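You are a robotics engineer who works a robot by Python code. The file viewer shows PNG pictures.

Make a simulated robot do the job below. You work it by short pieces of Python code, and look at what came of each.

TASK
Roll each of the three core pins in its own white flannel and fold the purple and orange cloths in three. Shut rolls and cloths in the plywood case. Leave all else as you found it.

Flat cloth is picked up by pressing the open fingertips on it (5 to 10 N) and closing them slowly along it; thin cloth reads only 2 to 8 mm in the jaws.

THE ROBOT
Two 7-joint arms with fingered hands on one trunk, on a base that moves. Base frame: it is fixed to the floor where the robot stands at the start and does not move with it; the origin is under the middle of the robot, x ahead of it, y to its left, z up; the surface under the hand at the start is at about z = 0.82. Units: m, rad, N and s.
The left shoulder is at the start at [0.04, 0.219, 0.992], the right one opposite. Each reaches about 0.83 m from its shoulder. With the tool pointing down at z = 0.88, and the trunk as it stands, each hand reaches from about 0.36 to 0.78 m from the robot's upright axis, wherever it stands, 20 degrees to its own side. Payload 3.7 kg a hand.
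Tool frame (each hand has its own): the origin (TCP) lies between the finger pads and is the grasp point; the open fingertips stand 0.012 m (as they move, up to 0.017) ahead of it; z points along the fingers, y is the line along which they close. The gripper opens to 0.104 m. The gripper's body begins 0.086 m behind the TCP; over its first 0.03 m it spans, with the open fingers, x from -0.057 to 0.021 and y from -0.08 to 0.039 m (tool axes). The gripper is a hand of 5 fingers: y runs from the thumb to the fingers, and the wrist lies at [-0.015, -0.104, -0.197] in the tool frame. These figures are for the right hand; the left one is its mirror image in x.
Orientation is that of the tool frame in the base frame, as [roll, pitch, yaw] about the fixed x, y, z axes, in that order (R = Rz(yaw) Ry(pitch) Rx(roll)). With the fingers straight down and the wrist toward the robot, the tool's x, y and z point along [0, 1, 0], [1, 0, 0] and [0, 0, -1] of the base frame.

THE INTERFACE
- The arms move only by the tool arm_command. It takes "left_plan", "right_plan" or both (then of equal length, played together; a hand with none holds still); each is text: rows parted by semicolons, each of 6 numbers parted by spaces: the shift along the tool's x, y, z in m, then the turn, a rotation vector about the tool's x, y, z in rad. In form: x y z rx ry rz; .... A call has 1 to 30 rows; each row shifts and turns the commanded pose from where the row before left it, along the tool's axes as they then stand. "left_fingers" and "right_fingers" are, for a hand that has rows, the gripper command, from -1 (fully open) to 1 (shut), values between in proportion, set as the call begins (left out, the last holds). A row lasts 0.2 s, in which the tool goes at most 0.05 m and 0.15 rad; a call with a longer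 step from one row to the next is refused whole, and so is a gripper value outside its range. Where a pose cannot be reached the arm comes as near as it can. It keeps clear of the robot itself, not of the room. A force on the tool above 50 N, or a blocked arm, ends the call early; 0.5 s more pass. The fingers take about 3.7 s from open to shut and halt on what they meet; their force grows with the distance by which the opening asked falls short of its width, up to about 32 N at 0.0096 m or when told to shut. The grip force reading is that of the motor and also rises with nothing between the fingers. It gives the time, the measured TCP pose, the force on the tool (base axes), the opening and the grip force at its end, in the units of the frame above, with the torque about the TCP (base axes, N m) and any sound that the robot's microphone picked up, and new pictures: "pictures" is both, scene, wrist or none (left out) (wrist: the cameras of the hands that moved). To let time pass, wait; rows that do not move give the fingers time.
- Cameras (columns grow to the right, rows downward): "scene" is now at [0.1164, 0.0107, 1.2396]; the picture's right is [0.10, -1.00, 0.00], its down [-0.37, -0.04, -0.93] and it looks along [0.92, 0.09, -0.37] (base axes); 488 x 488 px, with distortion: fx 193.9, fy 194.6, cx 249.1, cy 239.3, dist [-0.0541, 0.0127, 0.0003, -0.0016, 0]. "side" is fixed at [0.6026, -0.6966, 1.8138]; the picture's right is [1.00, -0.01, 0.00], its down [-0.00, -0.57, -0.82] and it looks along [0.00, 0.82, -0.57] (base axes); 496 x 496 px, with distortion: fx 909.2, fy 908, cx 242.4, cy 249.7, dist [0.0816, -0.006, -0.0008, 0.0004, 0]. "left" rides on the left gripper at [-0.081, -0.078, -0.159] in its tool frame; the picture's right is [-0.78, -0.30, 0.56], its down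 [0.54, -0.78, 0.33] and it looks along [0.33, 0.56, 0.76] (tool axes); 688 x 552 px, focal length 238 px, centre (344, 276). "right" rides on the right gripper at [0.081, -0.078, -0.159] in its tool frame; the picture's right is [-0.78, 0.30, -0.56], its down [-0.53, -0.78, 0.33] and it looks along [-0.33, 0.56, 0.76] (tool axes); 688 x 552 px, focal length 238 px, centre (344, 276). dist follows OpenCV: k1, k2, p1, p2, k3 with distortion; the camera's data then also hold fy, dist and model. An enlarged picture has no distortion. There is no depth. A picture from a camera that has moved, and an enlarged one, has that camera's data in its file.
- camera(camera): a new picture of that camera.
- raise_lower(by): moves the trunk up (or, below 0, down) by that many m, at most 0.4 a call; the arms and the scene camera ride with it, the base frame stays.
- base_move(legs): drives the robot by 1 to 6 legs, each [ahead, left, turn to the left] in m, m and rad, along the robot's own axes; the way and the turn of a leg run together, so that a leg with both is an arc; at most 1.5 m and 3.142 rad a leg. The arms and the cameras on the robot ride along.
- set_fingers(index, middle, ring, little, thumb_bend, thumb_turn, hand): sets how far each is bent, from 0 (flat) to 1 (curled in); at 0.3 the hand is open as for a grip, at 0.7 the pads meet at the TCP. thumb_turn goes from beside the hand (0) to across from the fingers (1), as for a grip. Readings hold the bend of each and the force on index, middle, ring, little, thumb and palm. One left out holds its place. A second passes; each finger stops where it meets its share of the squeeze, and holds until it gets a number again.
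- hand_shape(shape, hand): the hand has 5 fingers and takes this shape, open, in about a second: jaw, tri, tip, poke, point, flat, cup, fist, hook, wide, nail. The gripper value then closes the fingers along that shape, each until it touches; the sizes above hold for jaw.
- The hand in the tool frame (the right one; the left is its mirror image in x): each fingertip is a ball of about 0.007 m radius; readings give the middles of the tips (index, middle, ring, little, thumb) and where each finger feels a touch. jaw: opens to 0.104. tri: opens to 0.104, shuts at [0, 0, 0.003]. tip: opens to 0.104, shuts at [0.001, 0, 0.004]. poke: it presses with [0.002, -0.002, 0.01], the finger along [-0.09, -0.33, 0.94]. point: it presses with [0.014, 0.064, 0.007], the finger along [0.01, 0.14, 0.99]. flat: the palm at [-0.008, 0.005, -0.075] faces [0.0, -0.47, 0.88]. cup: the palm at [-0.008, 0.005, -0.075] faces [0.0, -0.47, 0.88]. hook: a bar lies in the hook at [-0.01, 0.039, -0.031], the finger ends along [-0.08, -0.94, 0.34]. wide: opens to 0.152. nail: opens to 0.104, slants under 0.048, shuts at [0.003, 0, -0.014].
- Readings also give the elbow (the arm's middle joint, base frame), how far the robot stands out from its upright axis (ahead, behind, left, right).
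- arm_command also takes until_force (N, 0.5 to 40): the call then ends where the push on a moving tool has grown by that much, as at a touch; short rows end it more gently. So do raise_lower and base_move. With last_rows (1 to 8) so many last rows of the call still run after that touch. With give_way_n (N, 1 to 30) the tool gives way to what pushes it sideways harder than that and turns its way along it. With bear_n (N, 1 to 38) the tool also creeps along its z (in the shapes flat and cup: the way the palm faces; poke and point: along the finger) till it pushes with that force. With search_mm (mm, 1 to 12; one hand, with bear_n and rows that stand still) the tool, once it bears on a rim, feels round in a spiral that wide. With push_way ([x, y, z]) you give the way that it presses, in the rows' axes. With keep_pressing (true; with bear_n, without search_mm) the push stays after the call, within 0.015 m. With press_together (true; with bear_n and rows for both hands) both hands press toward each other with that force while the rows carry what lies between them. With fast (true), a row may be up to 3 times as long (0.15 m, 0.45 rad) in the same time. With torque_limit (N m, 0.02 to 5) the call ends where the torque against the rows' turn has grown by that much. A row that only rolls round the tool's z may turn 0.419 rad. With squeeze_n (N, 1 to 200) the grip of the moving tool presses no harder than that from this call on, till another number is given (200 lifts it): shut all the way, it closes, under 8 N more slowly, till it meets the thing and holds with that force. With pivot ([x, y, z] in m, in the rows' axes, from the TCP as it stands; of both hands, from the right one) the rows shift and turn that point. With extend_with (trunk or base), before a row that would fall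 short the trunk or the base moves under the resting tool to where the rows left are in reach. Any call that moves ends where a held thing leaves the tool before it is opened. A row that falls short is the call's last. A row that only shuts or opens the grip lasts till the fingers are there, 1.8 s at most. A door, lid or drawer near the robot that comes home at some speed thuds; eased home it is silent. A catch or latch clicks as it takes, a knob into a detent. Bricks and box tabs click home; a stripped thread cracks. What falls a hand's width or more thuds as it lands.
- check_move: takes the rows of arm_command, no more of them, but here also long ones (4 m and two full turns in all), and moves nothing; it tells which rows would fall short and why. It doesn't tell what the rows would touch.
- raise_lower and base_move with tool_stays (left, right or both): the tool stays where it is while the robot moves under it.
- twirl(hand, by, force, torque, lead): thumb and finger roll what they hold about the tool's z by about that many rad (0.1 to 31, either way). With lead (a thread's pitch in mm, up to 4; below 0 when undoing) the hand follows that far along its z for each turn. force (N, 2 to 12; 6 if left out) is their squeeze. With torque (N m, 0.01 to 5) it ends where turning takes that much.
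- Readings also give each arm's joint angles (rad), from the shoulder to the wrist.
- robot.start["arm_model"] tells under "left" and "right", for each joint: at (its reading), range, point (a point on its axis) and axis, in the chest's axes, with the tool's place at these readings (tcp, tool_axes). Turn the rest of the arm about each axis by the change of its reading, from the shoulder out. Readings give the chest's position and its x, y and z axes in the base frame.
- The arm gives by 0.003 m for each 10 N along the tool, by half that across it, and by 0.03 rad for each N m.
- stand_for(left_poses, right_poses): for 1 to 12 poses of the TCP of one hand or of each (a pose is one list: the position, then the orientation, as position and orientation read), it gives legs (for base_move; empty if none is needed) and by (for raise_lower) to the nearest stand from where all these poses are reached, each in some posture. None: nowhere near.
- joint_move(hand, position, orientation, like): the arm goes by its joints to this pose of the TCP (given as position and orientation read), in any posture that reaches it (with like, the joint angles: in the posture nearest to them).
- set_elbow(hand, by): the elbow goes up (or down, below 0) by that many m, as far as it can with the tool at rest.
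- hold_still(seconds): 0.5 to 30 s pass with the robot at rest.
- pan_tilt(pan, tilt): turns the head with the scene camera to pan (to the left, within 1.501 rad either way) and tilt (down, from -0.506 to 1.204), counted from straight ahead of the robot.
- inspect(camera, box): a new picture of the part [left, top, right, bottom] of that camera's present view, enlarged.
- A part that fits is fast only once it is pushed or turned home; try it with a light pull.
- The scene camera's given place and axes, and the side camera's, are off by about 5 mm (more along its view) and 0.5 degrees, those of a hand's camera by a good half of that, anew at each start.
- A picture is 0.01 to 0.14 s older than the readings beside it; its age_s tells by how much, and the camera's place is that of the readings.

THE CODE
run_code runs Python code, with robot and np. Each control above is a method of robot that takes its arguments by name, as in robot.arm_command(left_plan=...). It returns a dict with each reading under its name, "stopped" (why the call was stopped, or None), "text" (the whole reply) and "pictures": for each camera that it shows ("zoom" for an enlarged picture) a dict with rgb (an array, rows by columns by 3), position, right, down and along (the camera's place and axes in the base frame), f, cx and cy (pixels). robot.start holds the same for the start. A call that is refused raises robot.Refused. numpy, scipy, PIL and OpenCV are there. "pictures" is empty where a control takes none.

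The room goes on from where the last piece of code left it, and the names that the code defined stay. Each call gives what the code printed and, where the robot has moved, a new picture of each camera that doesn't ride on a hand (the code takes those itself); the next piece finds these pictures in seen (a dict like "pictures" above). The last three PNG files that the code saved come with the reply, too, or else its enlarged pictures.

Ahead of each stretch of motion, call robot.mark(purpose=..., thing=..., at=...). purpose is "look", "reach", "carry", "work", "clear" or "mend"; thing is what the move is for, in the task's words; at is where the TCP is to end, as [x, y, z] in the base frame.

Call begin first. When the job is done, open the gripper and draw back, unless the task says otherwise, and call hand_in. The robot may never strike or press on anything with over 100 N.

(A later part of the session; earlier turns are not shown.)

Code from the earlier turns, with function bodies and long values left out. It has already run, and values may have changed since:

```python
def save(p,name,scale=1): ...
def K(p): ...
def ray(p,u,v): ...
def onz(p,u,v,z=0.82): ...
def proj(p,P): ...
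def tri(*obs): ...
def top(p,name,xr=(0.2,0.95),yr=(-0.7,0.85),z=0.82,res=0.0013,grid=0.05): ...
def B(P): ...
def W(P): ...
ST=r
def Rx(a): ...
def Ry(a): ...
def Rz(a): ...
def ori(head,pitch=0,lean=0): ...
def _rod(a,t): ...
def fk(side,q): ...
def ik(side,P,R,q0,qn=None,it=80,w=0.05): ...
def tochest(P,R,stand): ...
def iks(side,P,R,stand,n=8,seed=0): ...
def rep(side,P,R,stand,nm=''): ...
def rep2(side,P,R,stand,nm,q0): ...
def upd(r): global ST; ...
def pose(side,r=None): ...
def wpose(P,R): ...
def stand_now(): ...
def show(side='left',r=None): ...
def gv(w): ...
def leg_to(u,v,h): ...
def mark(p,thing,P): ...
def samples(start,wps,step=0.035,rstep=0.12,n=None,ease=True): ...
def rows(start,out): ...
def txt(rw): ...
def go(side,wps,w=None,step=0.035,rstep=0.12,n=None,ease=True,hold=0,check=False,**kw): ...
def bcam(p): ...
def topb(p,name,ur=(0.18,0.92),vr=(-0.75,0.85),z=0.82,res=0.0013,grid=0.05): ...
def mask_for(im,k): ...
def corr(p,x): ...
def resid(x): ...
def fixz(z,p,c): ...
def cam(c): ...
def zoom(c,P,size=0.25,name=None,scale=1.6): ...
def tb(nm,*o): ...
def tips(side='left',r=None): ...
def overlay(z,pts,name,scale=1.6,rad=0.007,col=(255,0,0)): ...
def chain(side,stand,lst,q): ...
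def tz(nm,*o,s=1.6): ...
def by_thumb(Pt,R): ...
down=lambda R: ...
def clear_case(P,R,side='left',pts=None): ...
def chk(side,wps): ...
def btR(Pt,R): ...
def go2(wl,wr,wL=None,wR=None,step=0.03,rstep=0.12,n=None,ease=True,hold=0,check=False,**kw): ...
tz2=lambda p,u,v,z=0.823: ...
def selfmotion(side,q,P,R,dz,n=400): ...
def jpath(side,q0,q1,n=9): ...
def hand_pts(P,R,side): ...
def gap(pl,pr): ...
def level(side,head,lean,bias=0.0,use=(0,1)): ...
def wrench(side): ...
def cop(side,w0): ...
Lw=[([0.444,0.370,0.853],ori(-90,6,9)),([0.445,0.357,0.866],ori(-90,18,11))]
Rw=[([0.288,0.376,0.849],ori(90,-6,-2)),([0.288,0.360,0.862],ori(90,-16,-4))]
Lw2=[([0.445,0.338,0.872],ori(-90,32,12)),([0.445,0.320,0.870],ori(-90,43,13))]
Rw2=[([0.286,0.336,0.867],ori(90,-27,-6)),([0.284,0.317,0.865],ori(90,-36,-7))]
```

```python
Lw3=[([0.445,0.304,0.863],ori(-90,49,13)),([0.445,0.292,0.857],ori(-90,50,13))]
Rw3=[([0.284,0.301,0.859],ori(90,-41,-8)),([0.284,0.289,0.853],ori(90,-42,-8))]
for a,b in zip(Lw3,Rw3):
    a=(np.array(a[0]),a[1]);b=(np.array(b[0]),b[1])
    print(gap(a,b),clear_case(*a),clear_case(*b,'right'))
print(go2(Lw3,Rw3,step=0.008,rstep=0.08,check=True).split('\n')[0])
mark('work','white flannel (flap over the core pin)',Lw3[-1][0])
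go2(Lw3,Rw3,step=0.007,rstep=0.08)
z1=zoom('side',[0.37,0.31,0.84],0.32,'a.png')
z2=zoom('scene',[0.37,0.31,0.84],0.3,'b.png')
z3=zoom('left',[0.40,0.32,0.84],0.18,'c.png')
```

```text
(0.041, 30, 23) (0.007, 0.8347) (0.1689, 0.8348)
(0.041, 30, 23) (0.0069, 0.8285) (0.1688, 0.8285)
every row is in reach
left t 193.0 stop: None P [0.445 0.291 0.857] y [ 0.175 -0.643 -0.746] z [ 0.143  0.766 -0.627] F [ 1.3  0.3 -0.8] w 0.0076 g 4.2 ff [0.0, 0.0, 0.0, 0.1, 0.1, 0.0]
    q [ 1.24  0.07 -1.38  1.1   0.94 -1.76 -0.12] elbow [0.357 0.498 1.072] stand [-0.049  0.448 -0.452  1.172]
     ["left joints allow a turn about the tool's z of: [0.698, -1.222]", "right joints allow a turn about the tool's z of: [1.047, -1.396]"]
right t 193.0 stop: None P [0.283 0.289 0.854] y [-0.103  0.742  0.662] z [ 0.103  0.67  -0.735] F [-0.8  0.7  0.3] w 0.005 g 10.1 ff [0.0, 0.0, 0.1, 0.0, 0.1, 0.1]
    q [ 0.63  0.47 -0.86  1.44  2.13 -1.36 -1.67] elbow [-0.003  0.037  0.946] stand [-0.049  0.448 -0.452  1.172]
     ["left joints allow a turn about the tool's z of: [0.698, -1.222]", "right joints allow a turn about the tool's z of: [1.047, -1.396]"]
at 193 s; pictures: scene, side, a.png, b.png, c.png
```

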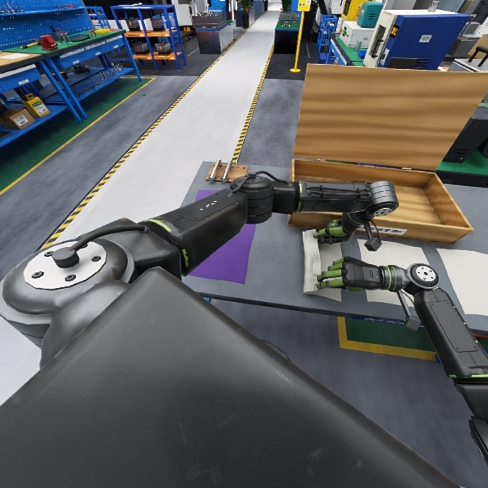

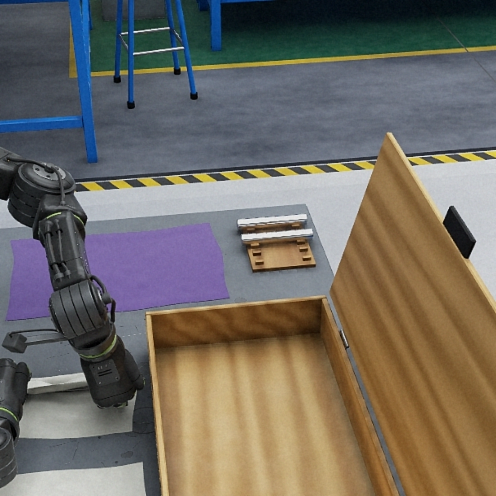

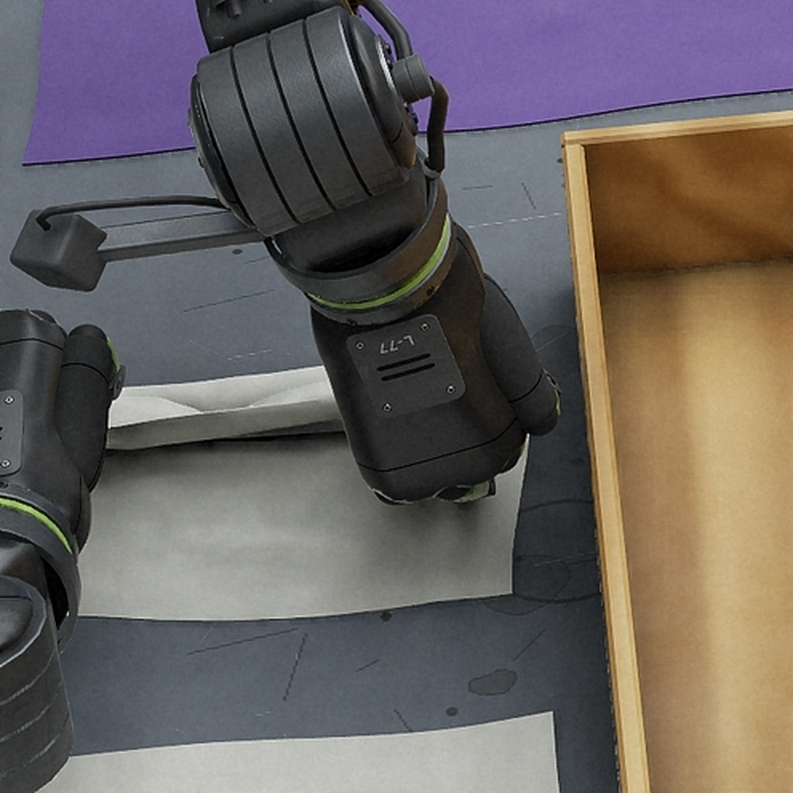

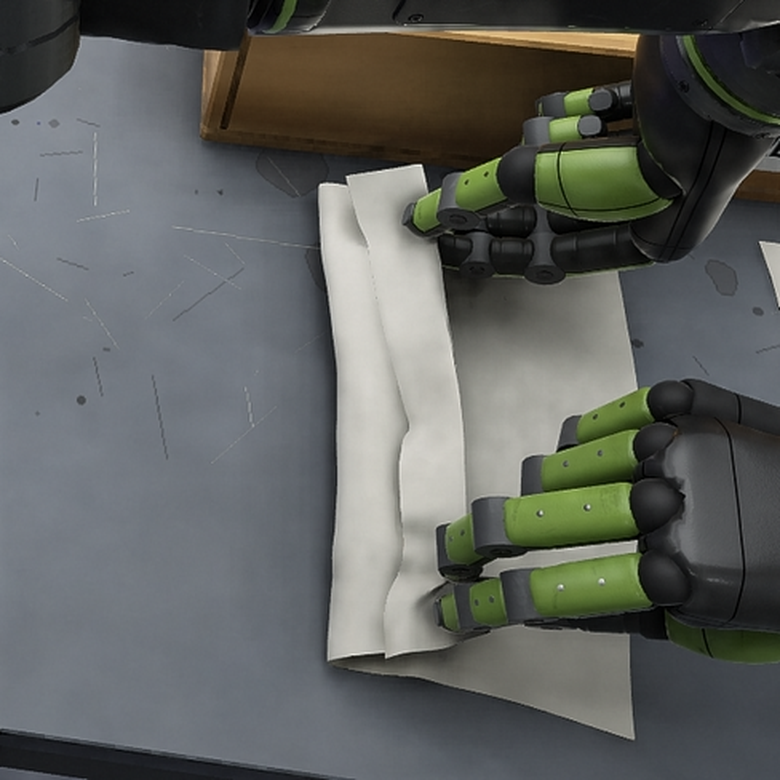

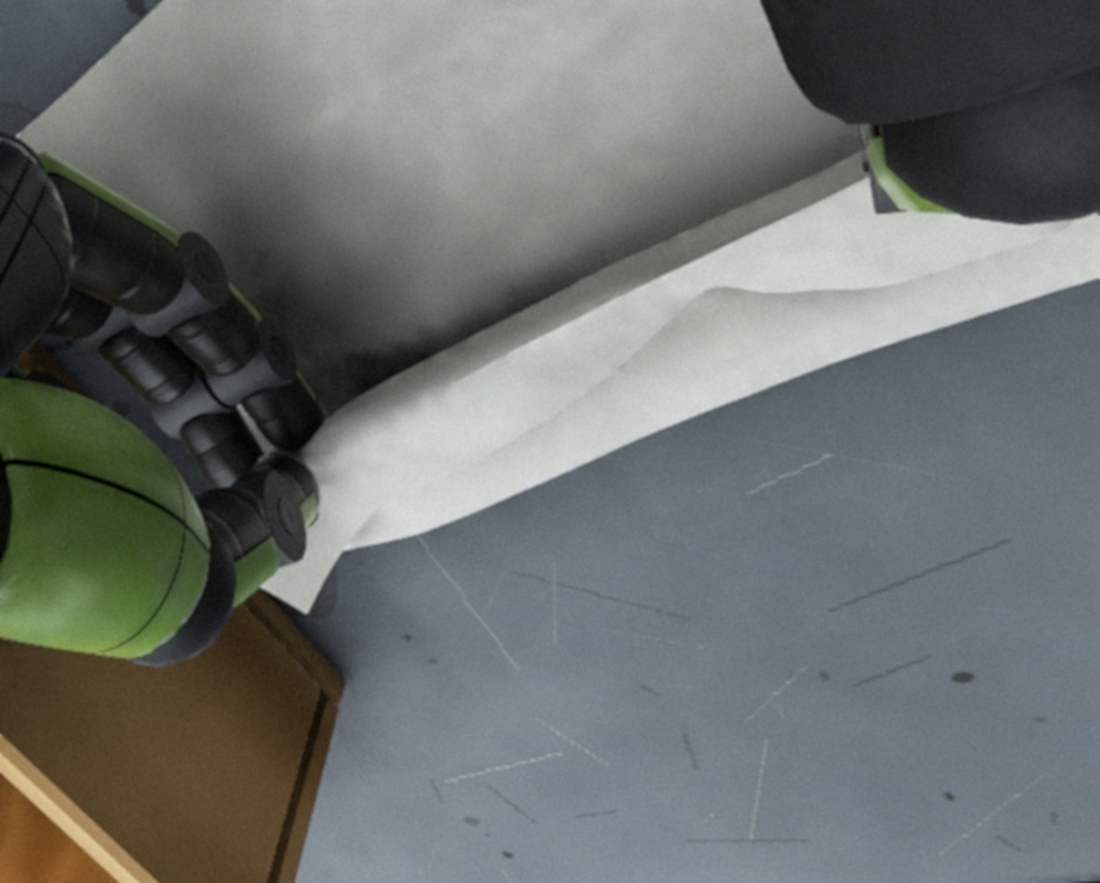

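```python
for nm,(x,y),zz in [('back near',(329,600),0.84),('back mid',(336,400),0.84),('back far',(322,230),0.84),('front mid',(464,450),0.845),('front far',(445,290),0.848),('tail mid',(405,430),0.855),('tail near',(385,657),0.855),('tail far',(346,177),0.857),('nR',(634,740),0.823),('R mid',(636,370),0.823)]:
    print(nm,B(onz(z2,x/1.6,y/1.6,zz)).round(3))
z4=zoom('right',[0.32,0.31,0.84],0.16,'c.png')
z5=zoom('scene',[0.28,0.31,0.84],0.12,'b.png')
z6=zoom('side',[0.36,0.31,0.84],0.16,'a.png')
```

```text
back near [0.28  0.333 0.84 ]
back mid [0.364 0.329 0.84 ]
back far [0.446 0.334 0.84 ]
front mid [0.346 0.283 0.845]
front far [0.417 0.287 0.848]
tail mid [0.345 0.307 0.855]
tail near [0.255 0.318 0.855]
tail far [0.462 0.327 0.857]
nR [0.25  0.224 0.823]
R mid [0.406 0.204 0.823]
at 193 s; pictures: c.png, b.png, a.png
```

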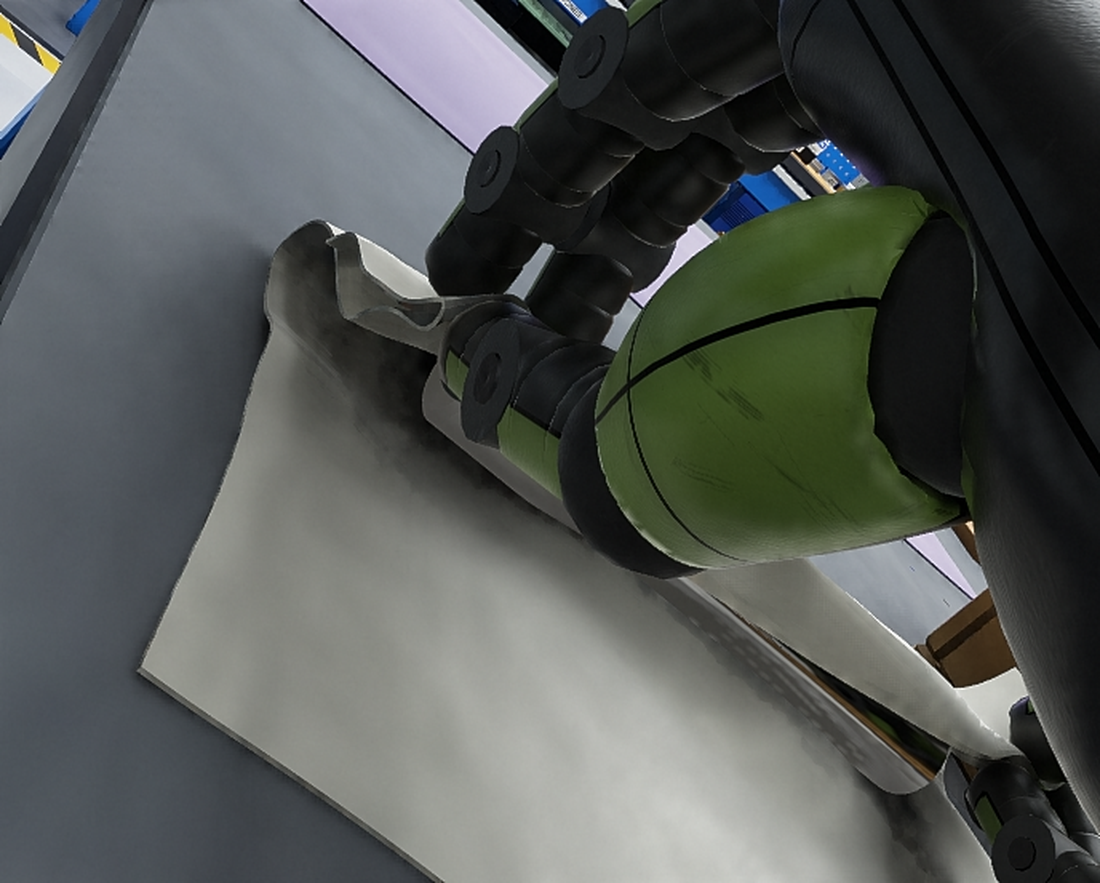

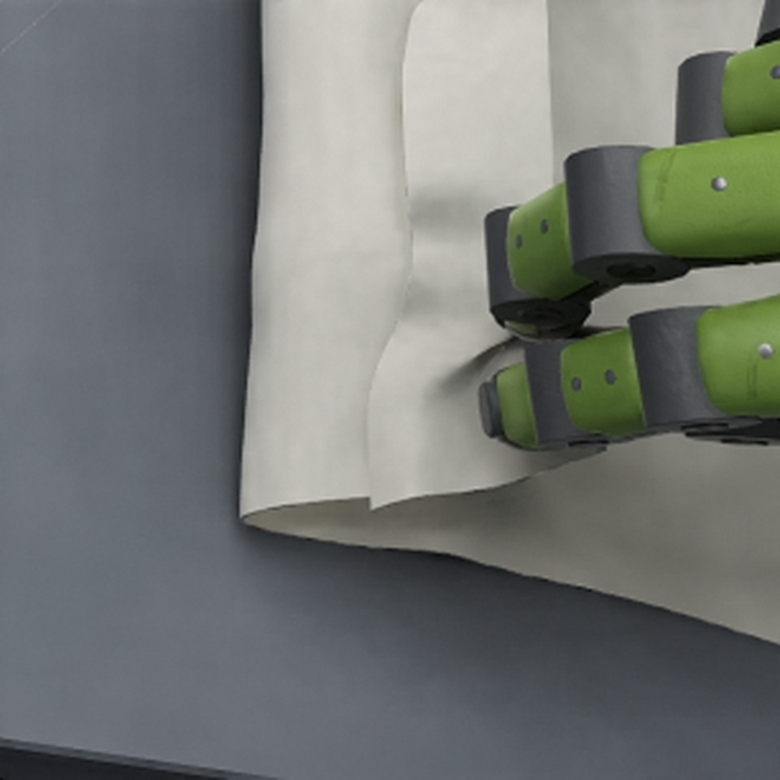

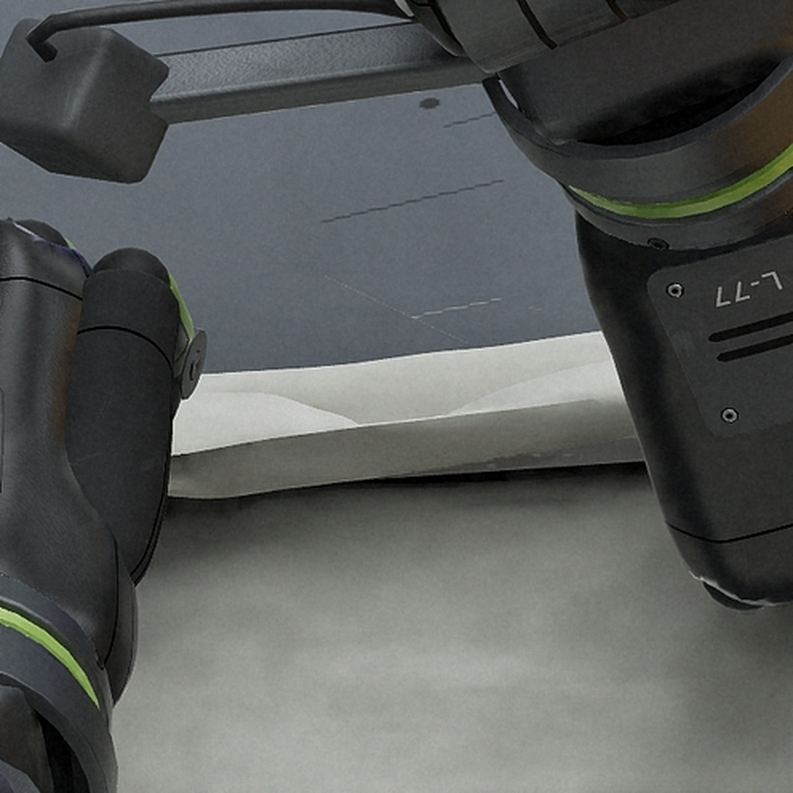

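```python
Lw=[([0.445,0.288,0.866],ori(-90,48,13))]
Rw=[([0.284,0.286,0.861],ori(90,-41,-8))]
mark('clear','white flannel (flap)',Lw[-1][0])
go2(Lw,Rw,wL=0.03,wR=0.03,n=4,ease=False)
Lw=[([0.443,0.275,0.882],ori(-90,42,12)),([0.42,0.275,0.90],ori(-90,28,8)),([0.385,0.298,0.905],ori(-90,10,3)),([0.372,0.314,0.893],ori(-90,0,0))]
Rw=[([0.28,0.266,0.876],ori(88,-38,-7)),([0.262,0.232,0.893],ori(75,-32,-4)),([0.245,0.19,0.90],ori(58,-25,0)),([0.24,0.16,0.90],ori(45,-20,0))]
sl=samples(pose('left'),Lw,n=14);sr=samples(pose('right'),Rw,n=14)
print([gap(a,b)[0] for a,b in zip(sl,sr)])
print([clear_case(*a) for a in sl])
print(go2(Lw,Rw,n=14,check=True).split('\n')[0])
z2=zoom('scene',[0.37,0.31,0.84],0.3,'b.png')
```

```text
left t 194.4 stop: None P [0.445 0.288 0.865] y [ 0.165 -0.67  -0.723] z [ 0.147  0.742 -0.654] F [ 1.3  0.3 -0.9] w 0.0304 g 0.0 ff [0.1, 0.0, 0.0, 0.0, 0.0, 0.1]
    q [ 1.24  0.09 -1.35  1.14  0.95 -1.76 -0.11] elbow [0.36  0.503 1.075] stand [-0.049  0.448 -0.452  1.172]
     ["left joints allow a turn about the tool's z of: [0.698, -1.396]", "right joints allow a turn about the tool's z of: [1.047, -1.396]"]
right t 194.4 stop: None P [0.285 0.286 0.86 ] y [-0.086  0.755  0.651] z [ 0.107  0.656 -0.747] F [-1.   1.   0.1] w 0.0309 g 0.0 ff [0.0, 0.1, 0.0, 0.1, 0.0, 0.0]
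    q [ 0.65  0.5  -0.88  1.47  2.14 -1.33 -1.64] elbow [-0.004  0.03   0.952] stand [-0.049  0.448 -0.452  1.172]
     ["left joints allow a turn about the tool's z of: [0.698, -1.396]", "right joints allow a turn about the tool's z of: [1.047, -1.396]"]
[0.045, 0.047, 0.053, 0.063, 0.076, 0.08, 0.081, 0.086, 0.092, 0.095, 0.097, 0.104, 0.111, 0.116]
[(0.0078, 0.843), (0.0091, 0.8528), (0.014, 0.861), (0.0228, 0.8679), (0.0323, 0.8734), (0.0405, 0.8772), (0.0481, 0.8801), (0.056, 0.8828), (0.0636, 0.8852), (0.0703, 0.8871), (0.0753, 0.8882), (0.0777, 0.8853), (0.079, 0.8817), (0.0801, 0.88)]
every row is in reach
at 194 s; pictures: scene, side, b.png
```

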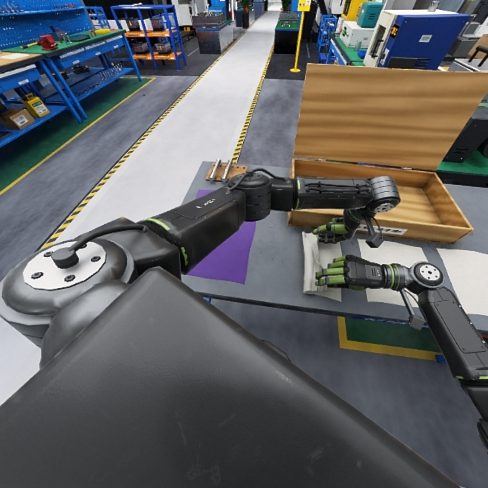

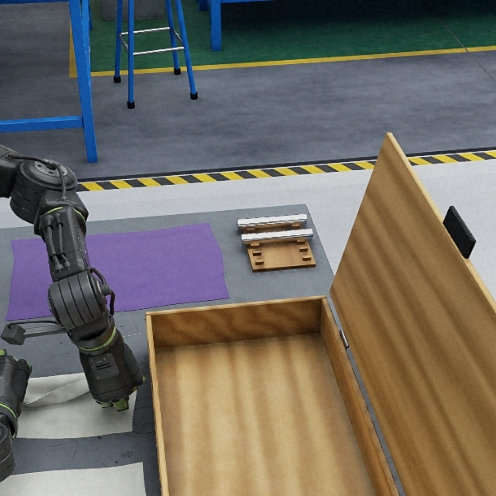

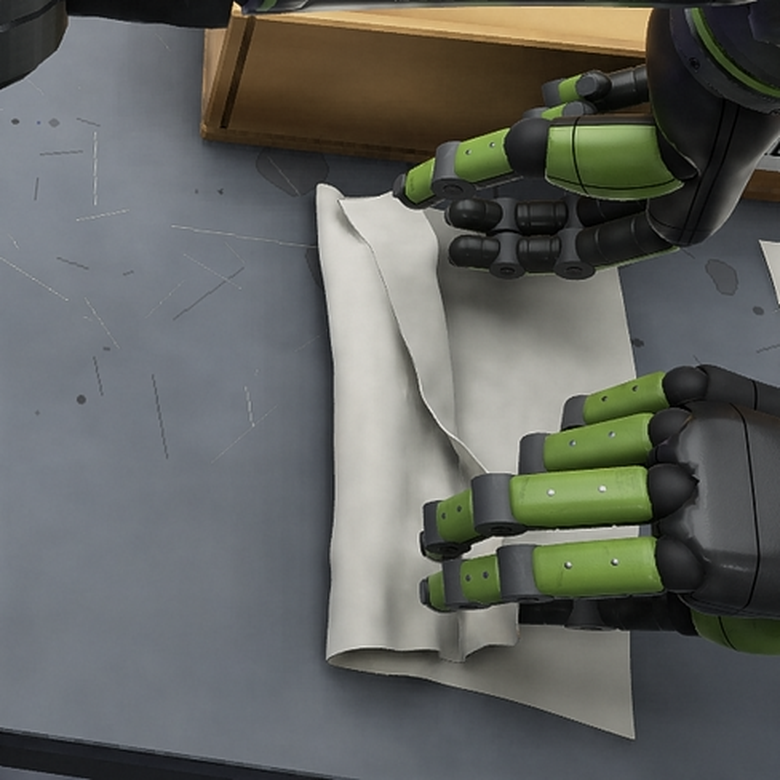

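```python
mark('reach','core pin in its white flannel (tuck)',Lw[-1][0])
go2(Lw,Rw,n=14,wL=0.045)
z1=zoom('side',[0.37,0.31,0.84],0.3,'a.png')
z2=zoom('scene',[0.37,0.31,0.84],0.3,'b.png')
z3=zoom('left',[0.37,0.31,0.84],0.22,'c.png')
```

```text
left t 197.7 stop: None P [0.372 0.315 0.893] y [ 0.002 -1.    -0.006] z [ 0.002  0.006 -1.   ] F [0.  0.  0.3] w 0.0445 g 0.0 ff [0.0, 0.0, 0.1, 0.0, 0.0, 0.0]
    q [ 0.87  0.66 -0.97  1.96  1.14 -1.23 -0.06] elbow [0.35  0.701 1.015] stand [-0.049  0.448 -0.452  1.173]
     ["left joints allow a turn about the tool's z of: [3.142, -1.396]", "right joints allow a turn about the tool's z of: [1.92, -3.142]"]
right t 197.7 stop: None P [0.24  0.159 0.901] y [0.664 0.661 0.349] z [ 0.244  0.25  -0.937] F [-0.1  1.4  0.3] w 0.0309 g 0.2 ff [0.1, 0.1, 0.1, 0.0, 0.0, 0.0]
    q [ 0.56  1.12 -0.82  2.11  1.69 -0.71 -0.66] elbow [-0.147 -0.057  1.053] stand [-0.049  0.448 -0.452  1.173]
     ["left joints allow a turn about the tool's z of: [3.142, -1.396]", "right joints allow a turn about the tool's z of: [1.92, -3.142]"]
at 198 s; pictures: scene, side, a.png, b.png, c.png
```

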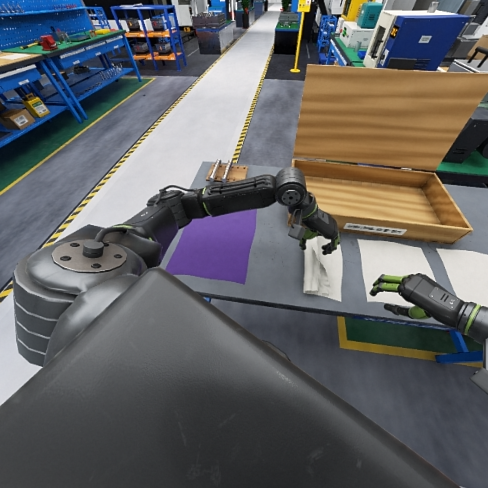

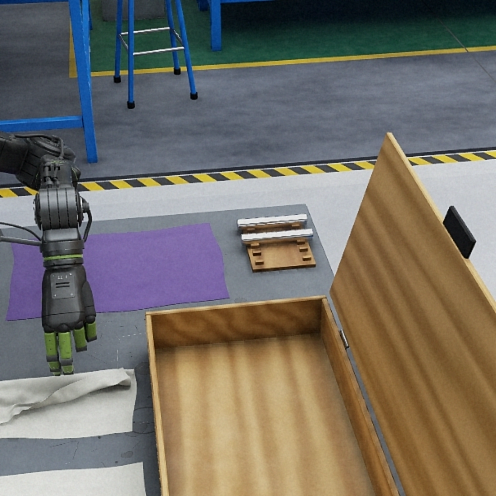

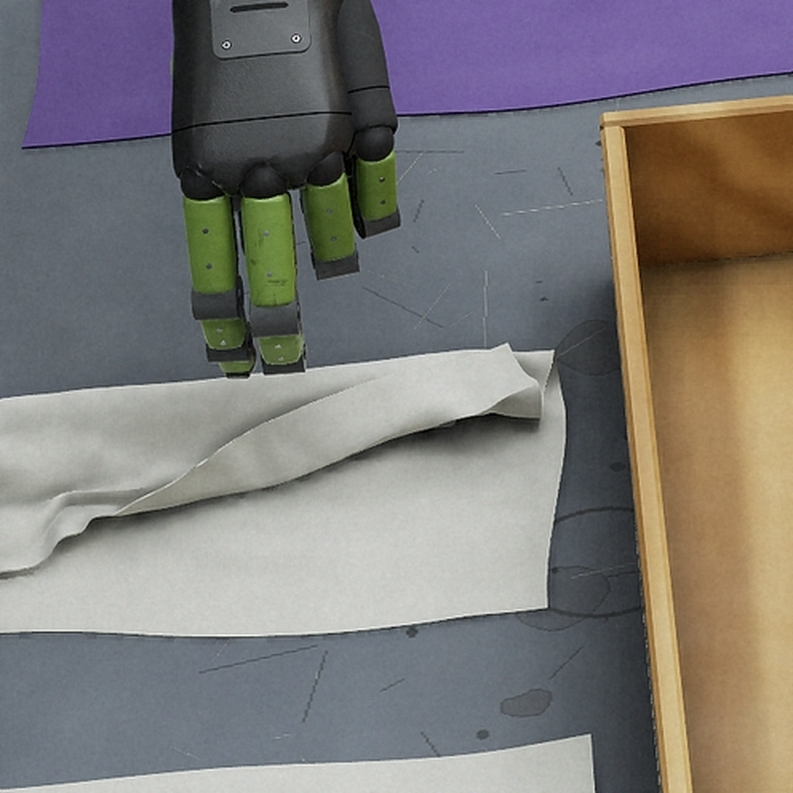

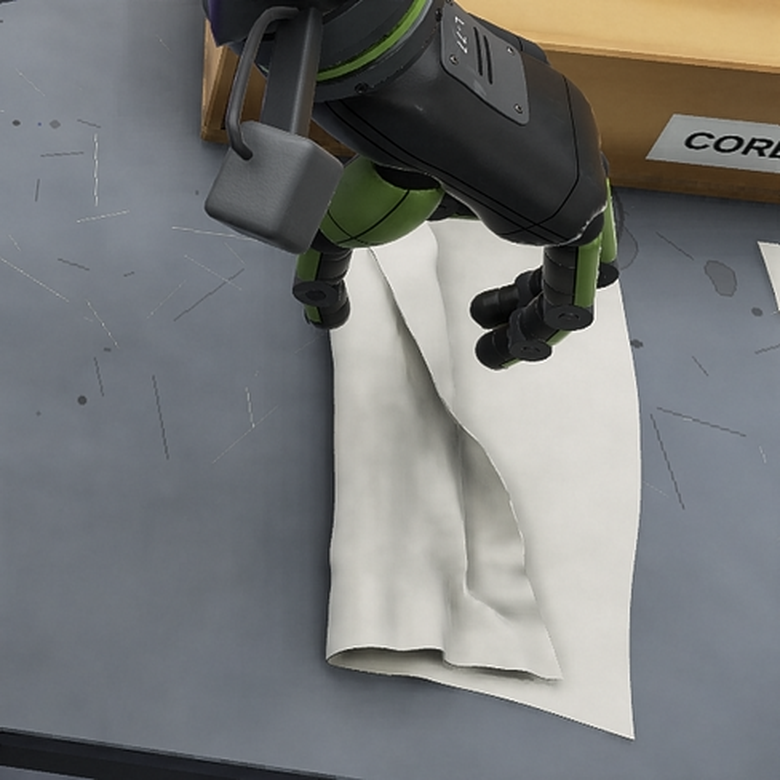

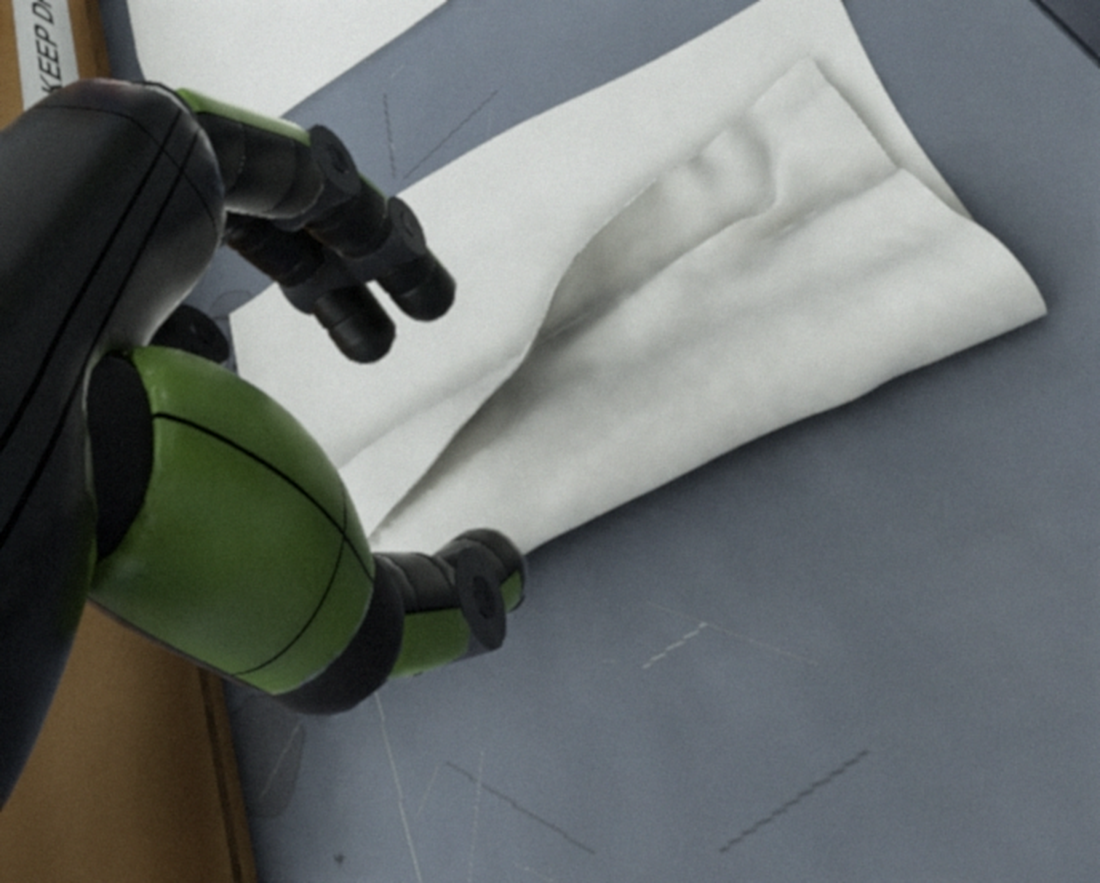

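```python
for nm,(x,y),zz in [('edge stand',(460,425),0.86),('edge',(510,495),0.845),('edge',(522,550),0.835),('corner',(560,680),0.828),('edge far',(400,310),0.86),('edge far',(372,250),0.858),('crease',(465,590),0.83),('crease',(463,470),0.832),('crease',(450,390),0.835),('crease',(440,280),0.84),('back',(330,600),0.838),('back',(335,450),0.838),('back',(330,350),0.838)]:
    print(nm,B(onz(z2,x/1.6,y/1.6,zz)).round(3))
print(np.array(ST['left_fingertips']).round(4))
def by_tip(Pt,R,i=1,side='left'):
    return (np.array(Pt)-R@np.array(ST[side+'_fingertips'])[i],R)
wp=[by_tip([0.343,0.294,0.866],ori(-90,12,4)),by_tip([0.345,0.292,0.847],ori(-90,18,6)),by_tip([0.40,0.290,0.847],ori(-90,20,9)),by_tip([0.445,0.287,0.846],ori(-90,20,12)),by_tip([0.458,0.268,0.843],ori(-90,20,13))]
for a in wp: print(a[0].round(3),clear_case(*a),(a[0]+a[1]@np.array(ST['left_fingertips'])[4]).round(3))
print(chk('left',wp))
```

```text
edge stand [0.348 0.289 0.86 ]
edge [0.329 0.267 0.845]
edge [0.312 0.261 0.835]
corner [0.266 0.249 0.828]
edge far [0.396 0.309 0.86 ]
edge far [0.425 0.318 0.858]
crease [0.295 0.281 0.83 ]
crease [0.344 0.279 0.832]
crease [0.378 0.283 0.835]
crease [0.428 0.286 0.84 ]
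back [0.281 0.333 0.838]
back [0.343 0.33  0.838]
back [0.388 0.331 0.838]
[[-0.01   0.03   0.004]
 [ 0.009  0.029  0.003]
 [ 0.025 -0.007 -0.055]
 [ 0.035 -0.008 -0.062]
 [ 0.    -0.031  0.002]]
[0.334 0.322 0.875] (0.1172, 0.8571) [0.333 0.352 0.879]
[0.335 0.319 0.858] (0.1167, 0.8384) [0.334 0.349 0.866]
[0.389 0.316 0.859] (0.0642, 0.8377) [0.388 0.346 0.867]
[0.434 0.313 0.857] (0.0219, 0.8358) [0.432 0.343 0.866]
[0.446 0.294 0.854] (0.0098, 0.8325) [0.445 0.324 0.862]
every row is in reach
at 198 s; pictures: scene, side
```

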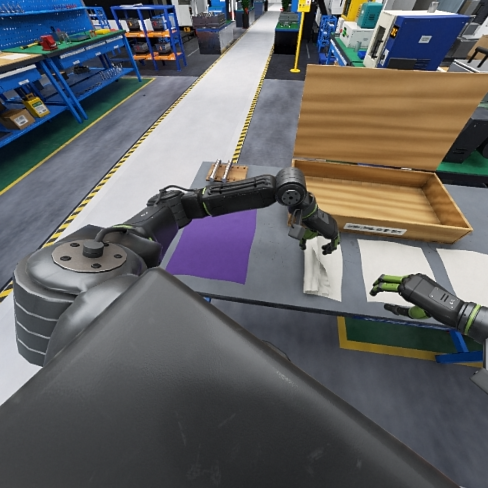

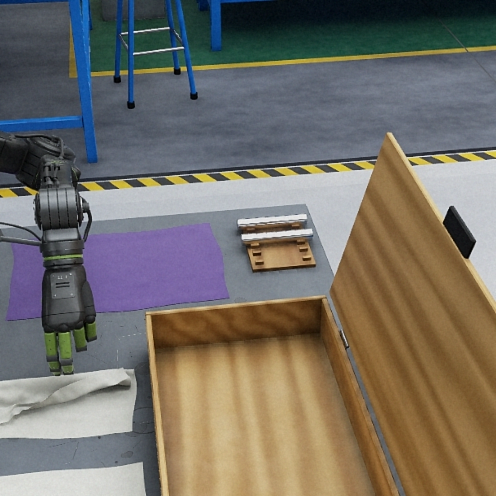

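```python
wp=[by_tip([0.328,0.295,0.866],ori(-90,12,4)),by_tip([0.330,0.292,0.847],ori(-90,17,6)),by_tip([0.39,0.290,0.846],ori(-90,20,9)),by_tip([0.442,0.287,0.845],ori(-90,20,12)),by_tip([0.456,0.268,0.842],ori(-90,20,13))]
mark('work','white flannel (lay the flap forward)',wp[-1][0])
go('left',wp,step=0.012,rstep=0.08)
z1=zoom('side',[0.37,0.31,0.84],0.3,'a.png')
z2=zoom('scene',[0.37,0.31,0.84],0.3,'b.png')
z3=zoom('left',[0.39,0.30,0.84],0.22,'c.png')
```

```text
left t 201.9 stop: None P [0.444 0.293 0.853] y [ 0.074 -0.941 -0.33 ] z [ 0.212  0.338 -0.917] F [1.2 0.  0.1] w 0.0445 g 0.2 ff [0.1, 0.0, 0.0, 0.0, 0.1, 0.0]
    q [ 1.05  0.42 -1.16  1.61  0.9  -1.42 -0.11] elbow [0.369 0.614 1.032] stand [-0.049  0.448 -0.452  1.173]
     ["left joints allow a turn about the tool's z of: [1.571, -1.396]"]
at 202 s; pictures: scene, side, a.png, b.png, c.png
```

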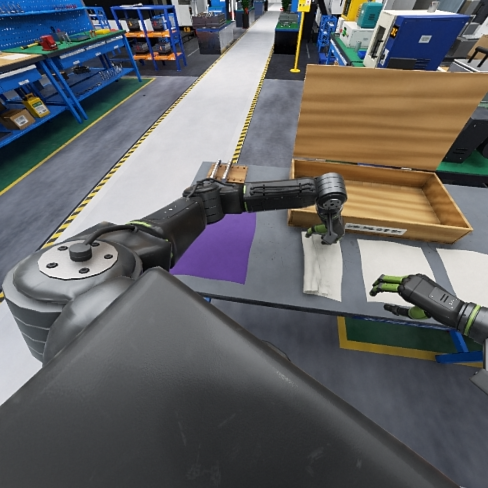

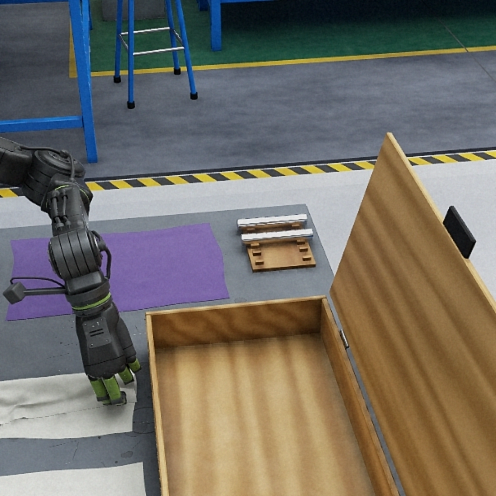

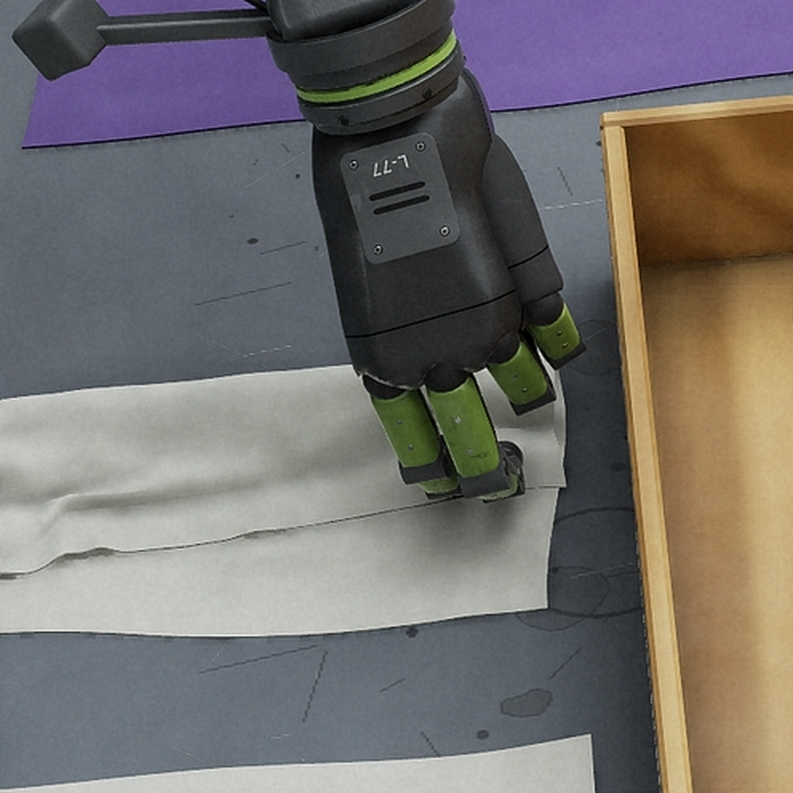

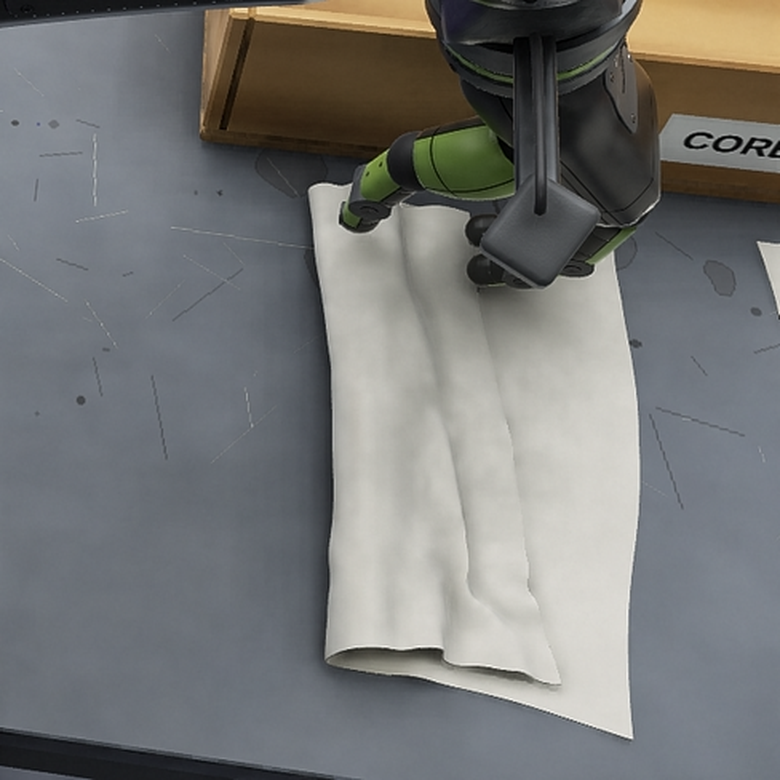

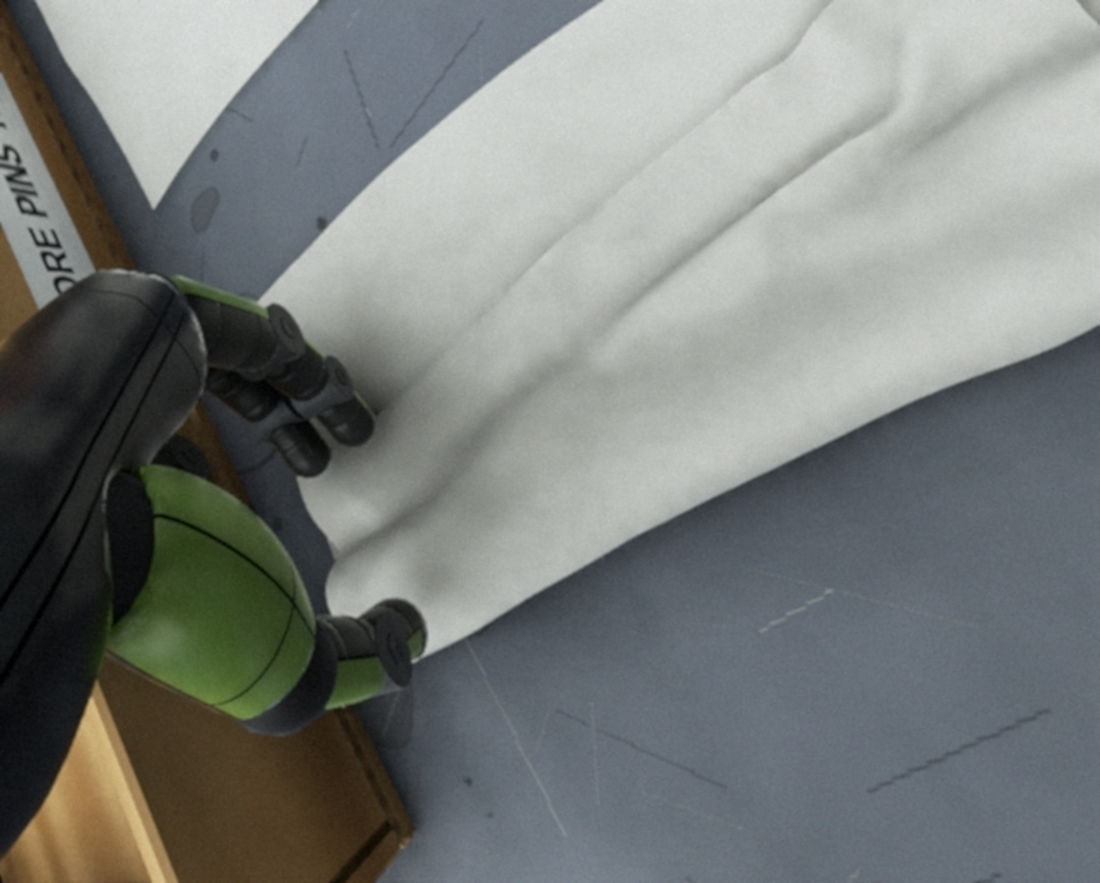

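```python
wp=[([0.43,0.303,0.868],ori(-90,14,9)),([0.385,0.315,0.873],ori(-90,5,2)),([0.371,0.316,0.862],ori(-90,2,0)),([0.371,0.316,0.848],ori(-90,2,0))]
mark('reach','core pin in its white flannel (tuck)',[0.371,0.316,0.839])
go('left',wp,step=0.02,rstep=0.1)
go('left',[([0.371,0.316,0.839],ori(-90,2,0))],n=3,ease=False,until_force=2.5)
z2=zoom('scene',[0.37,0.31,0.84],0.24,'b.png')
z3=zoom('left',[0.37,0.31,0.84],0.16,'c.png')
```

```text
left t 203.7 stop: None P [0.371 0.316 0.848] y [-0.002 -0.999 -0.037] z [ 0.005  0.037 -0.999] F [ 0.3 -0.   0.1] w 0.0445 g 0.0 ff [0.0, 0.0, 0.0, 0.0, 0.0, 0.0]
    q [ 0.82  0.65 -1.02  1.9   1.08 -1.16 -0.1 ] elbow [0.342 0.701 1.002] stand [-0.049  0.448 -0.452  1.173]
     ["left joints allow a turn about the tool's z of: [2.967, -1.571]"]
left t 204.6 stop: None P [0.371 0.316 0.839] y [-0.002 -0.999 -0.037] z [-0.005  0.037 -0.999] F [ 0.2  0.1 -0.1] w 0.0445 g 0.0 ff [0.0, 0.1, 0.0, 0.0, 0.0, 0.0]
    q [ 0.81  0.65 -1.03  1.88  1.08 -1.15 -0.11] elbow [0.34  0.701 0.999] stand [-0.049  0.448 -0.452  1.173]
     ["left joints allow a turn about the tool's z of: [2.967, -1.571]"]
at 205 s; pictures: scene, side, b.png, c.png
```

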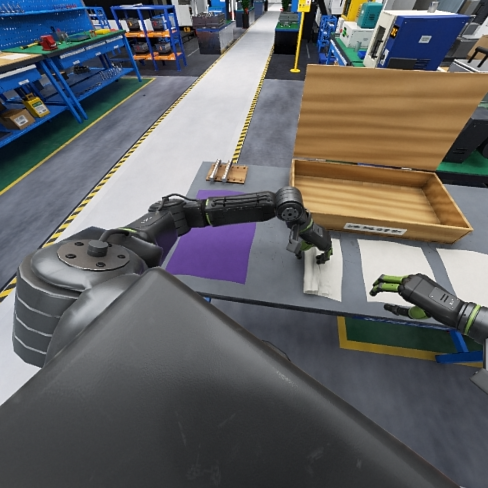

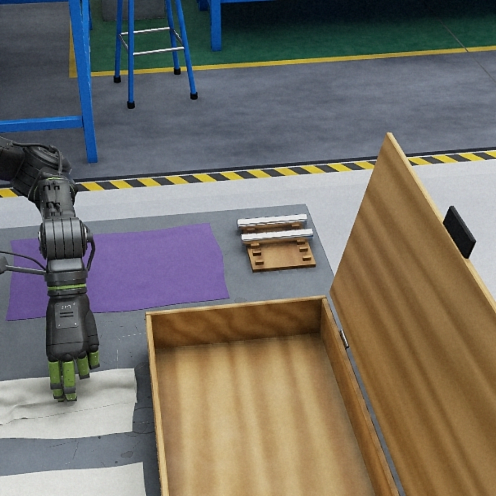

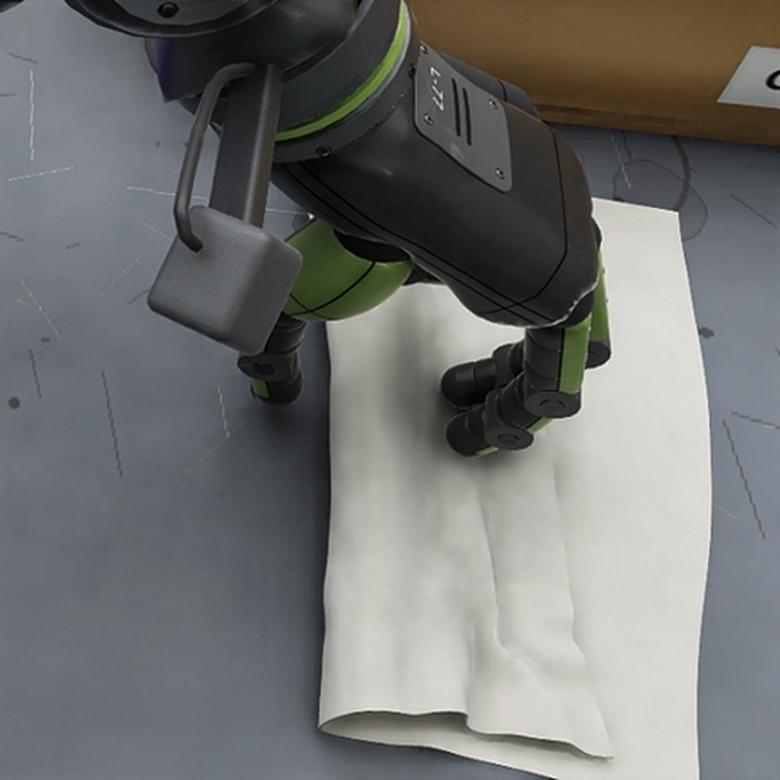

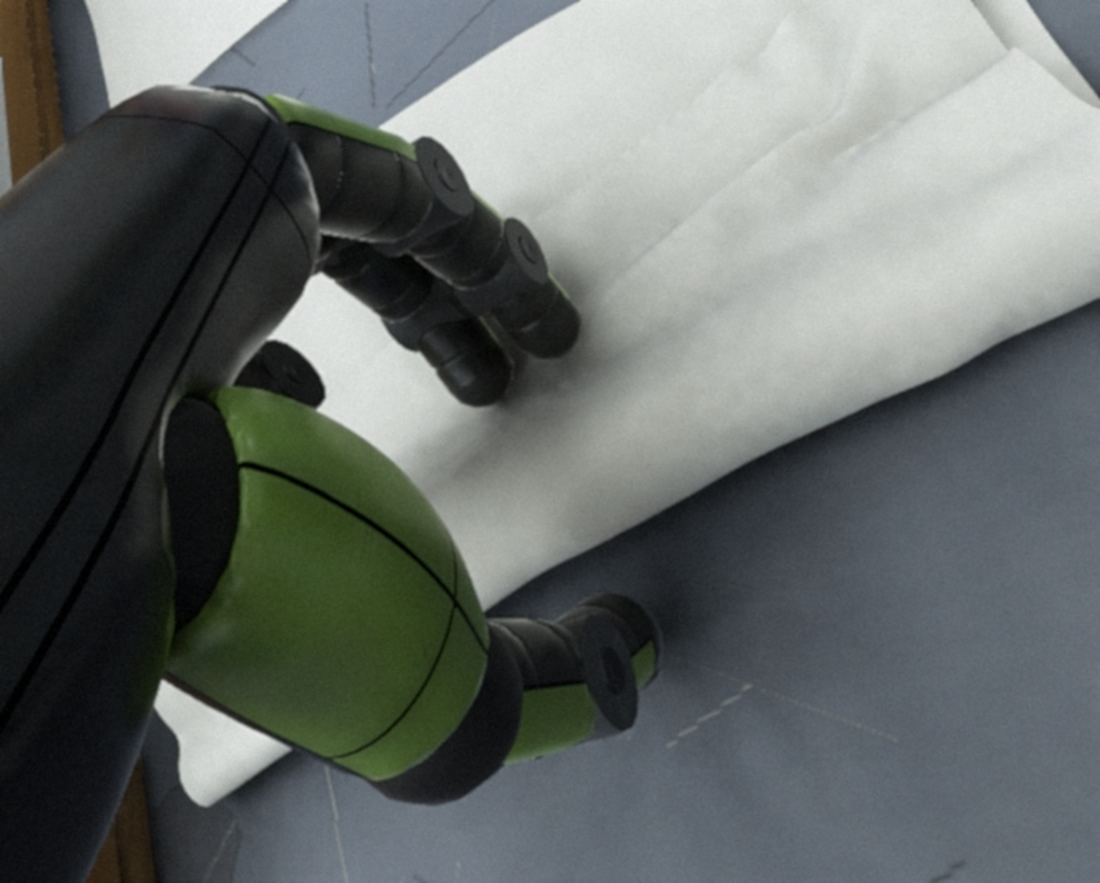

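```python
mark('work','core pin in its white flannel (tuck)',[0.371,0.315,0.868])
go('left',[([0.371,0.315,0.8365],ori(-90,-1,0))],n=2,ease=False,hold=5,w=0.0,squeeze_n=14)
print(np.array(ST['left_fingertips']).round(4))
z2=zoom('scene',[0.37,0.31,0.84],0.24,'b.png')
z3=zoom('left',[0.37,0.31,0.84],0.16,'c.png')
```

```text
left t 206.5 stop: None P [0.371 0.315 0.838] y [ 0.007 -1.     0.02 ] z [ 0.002 -0.02  -1.   ] F [ 0.4 -0.6  1.6] w 0.0145 g 14.0 ff [0.2, 0.3, 0.1, 0.1, 1.4, 0.0]
    q [ 0.77  0.67 -1.01  1.9   1.07 -1.08 -0.12] elbow [0.333 0.711 0.994] stand [-0.049  0.448 -0.452  1.173]
     ["left joints allow a turn about the tool's z of: [3.142, -1.745]"]
[[-0.009  0.014  0.005]
 [ 0.008  0.016  0.004]
 [ 0.025 -0.007 -0.059]
 [ 0.036 -0.009 -0.064]
 [ 0.    -0.019  0.004]]
at 207 s; pictures: scene, side, b.png, c.png
```

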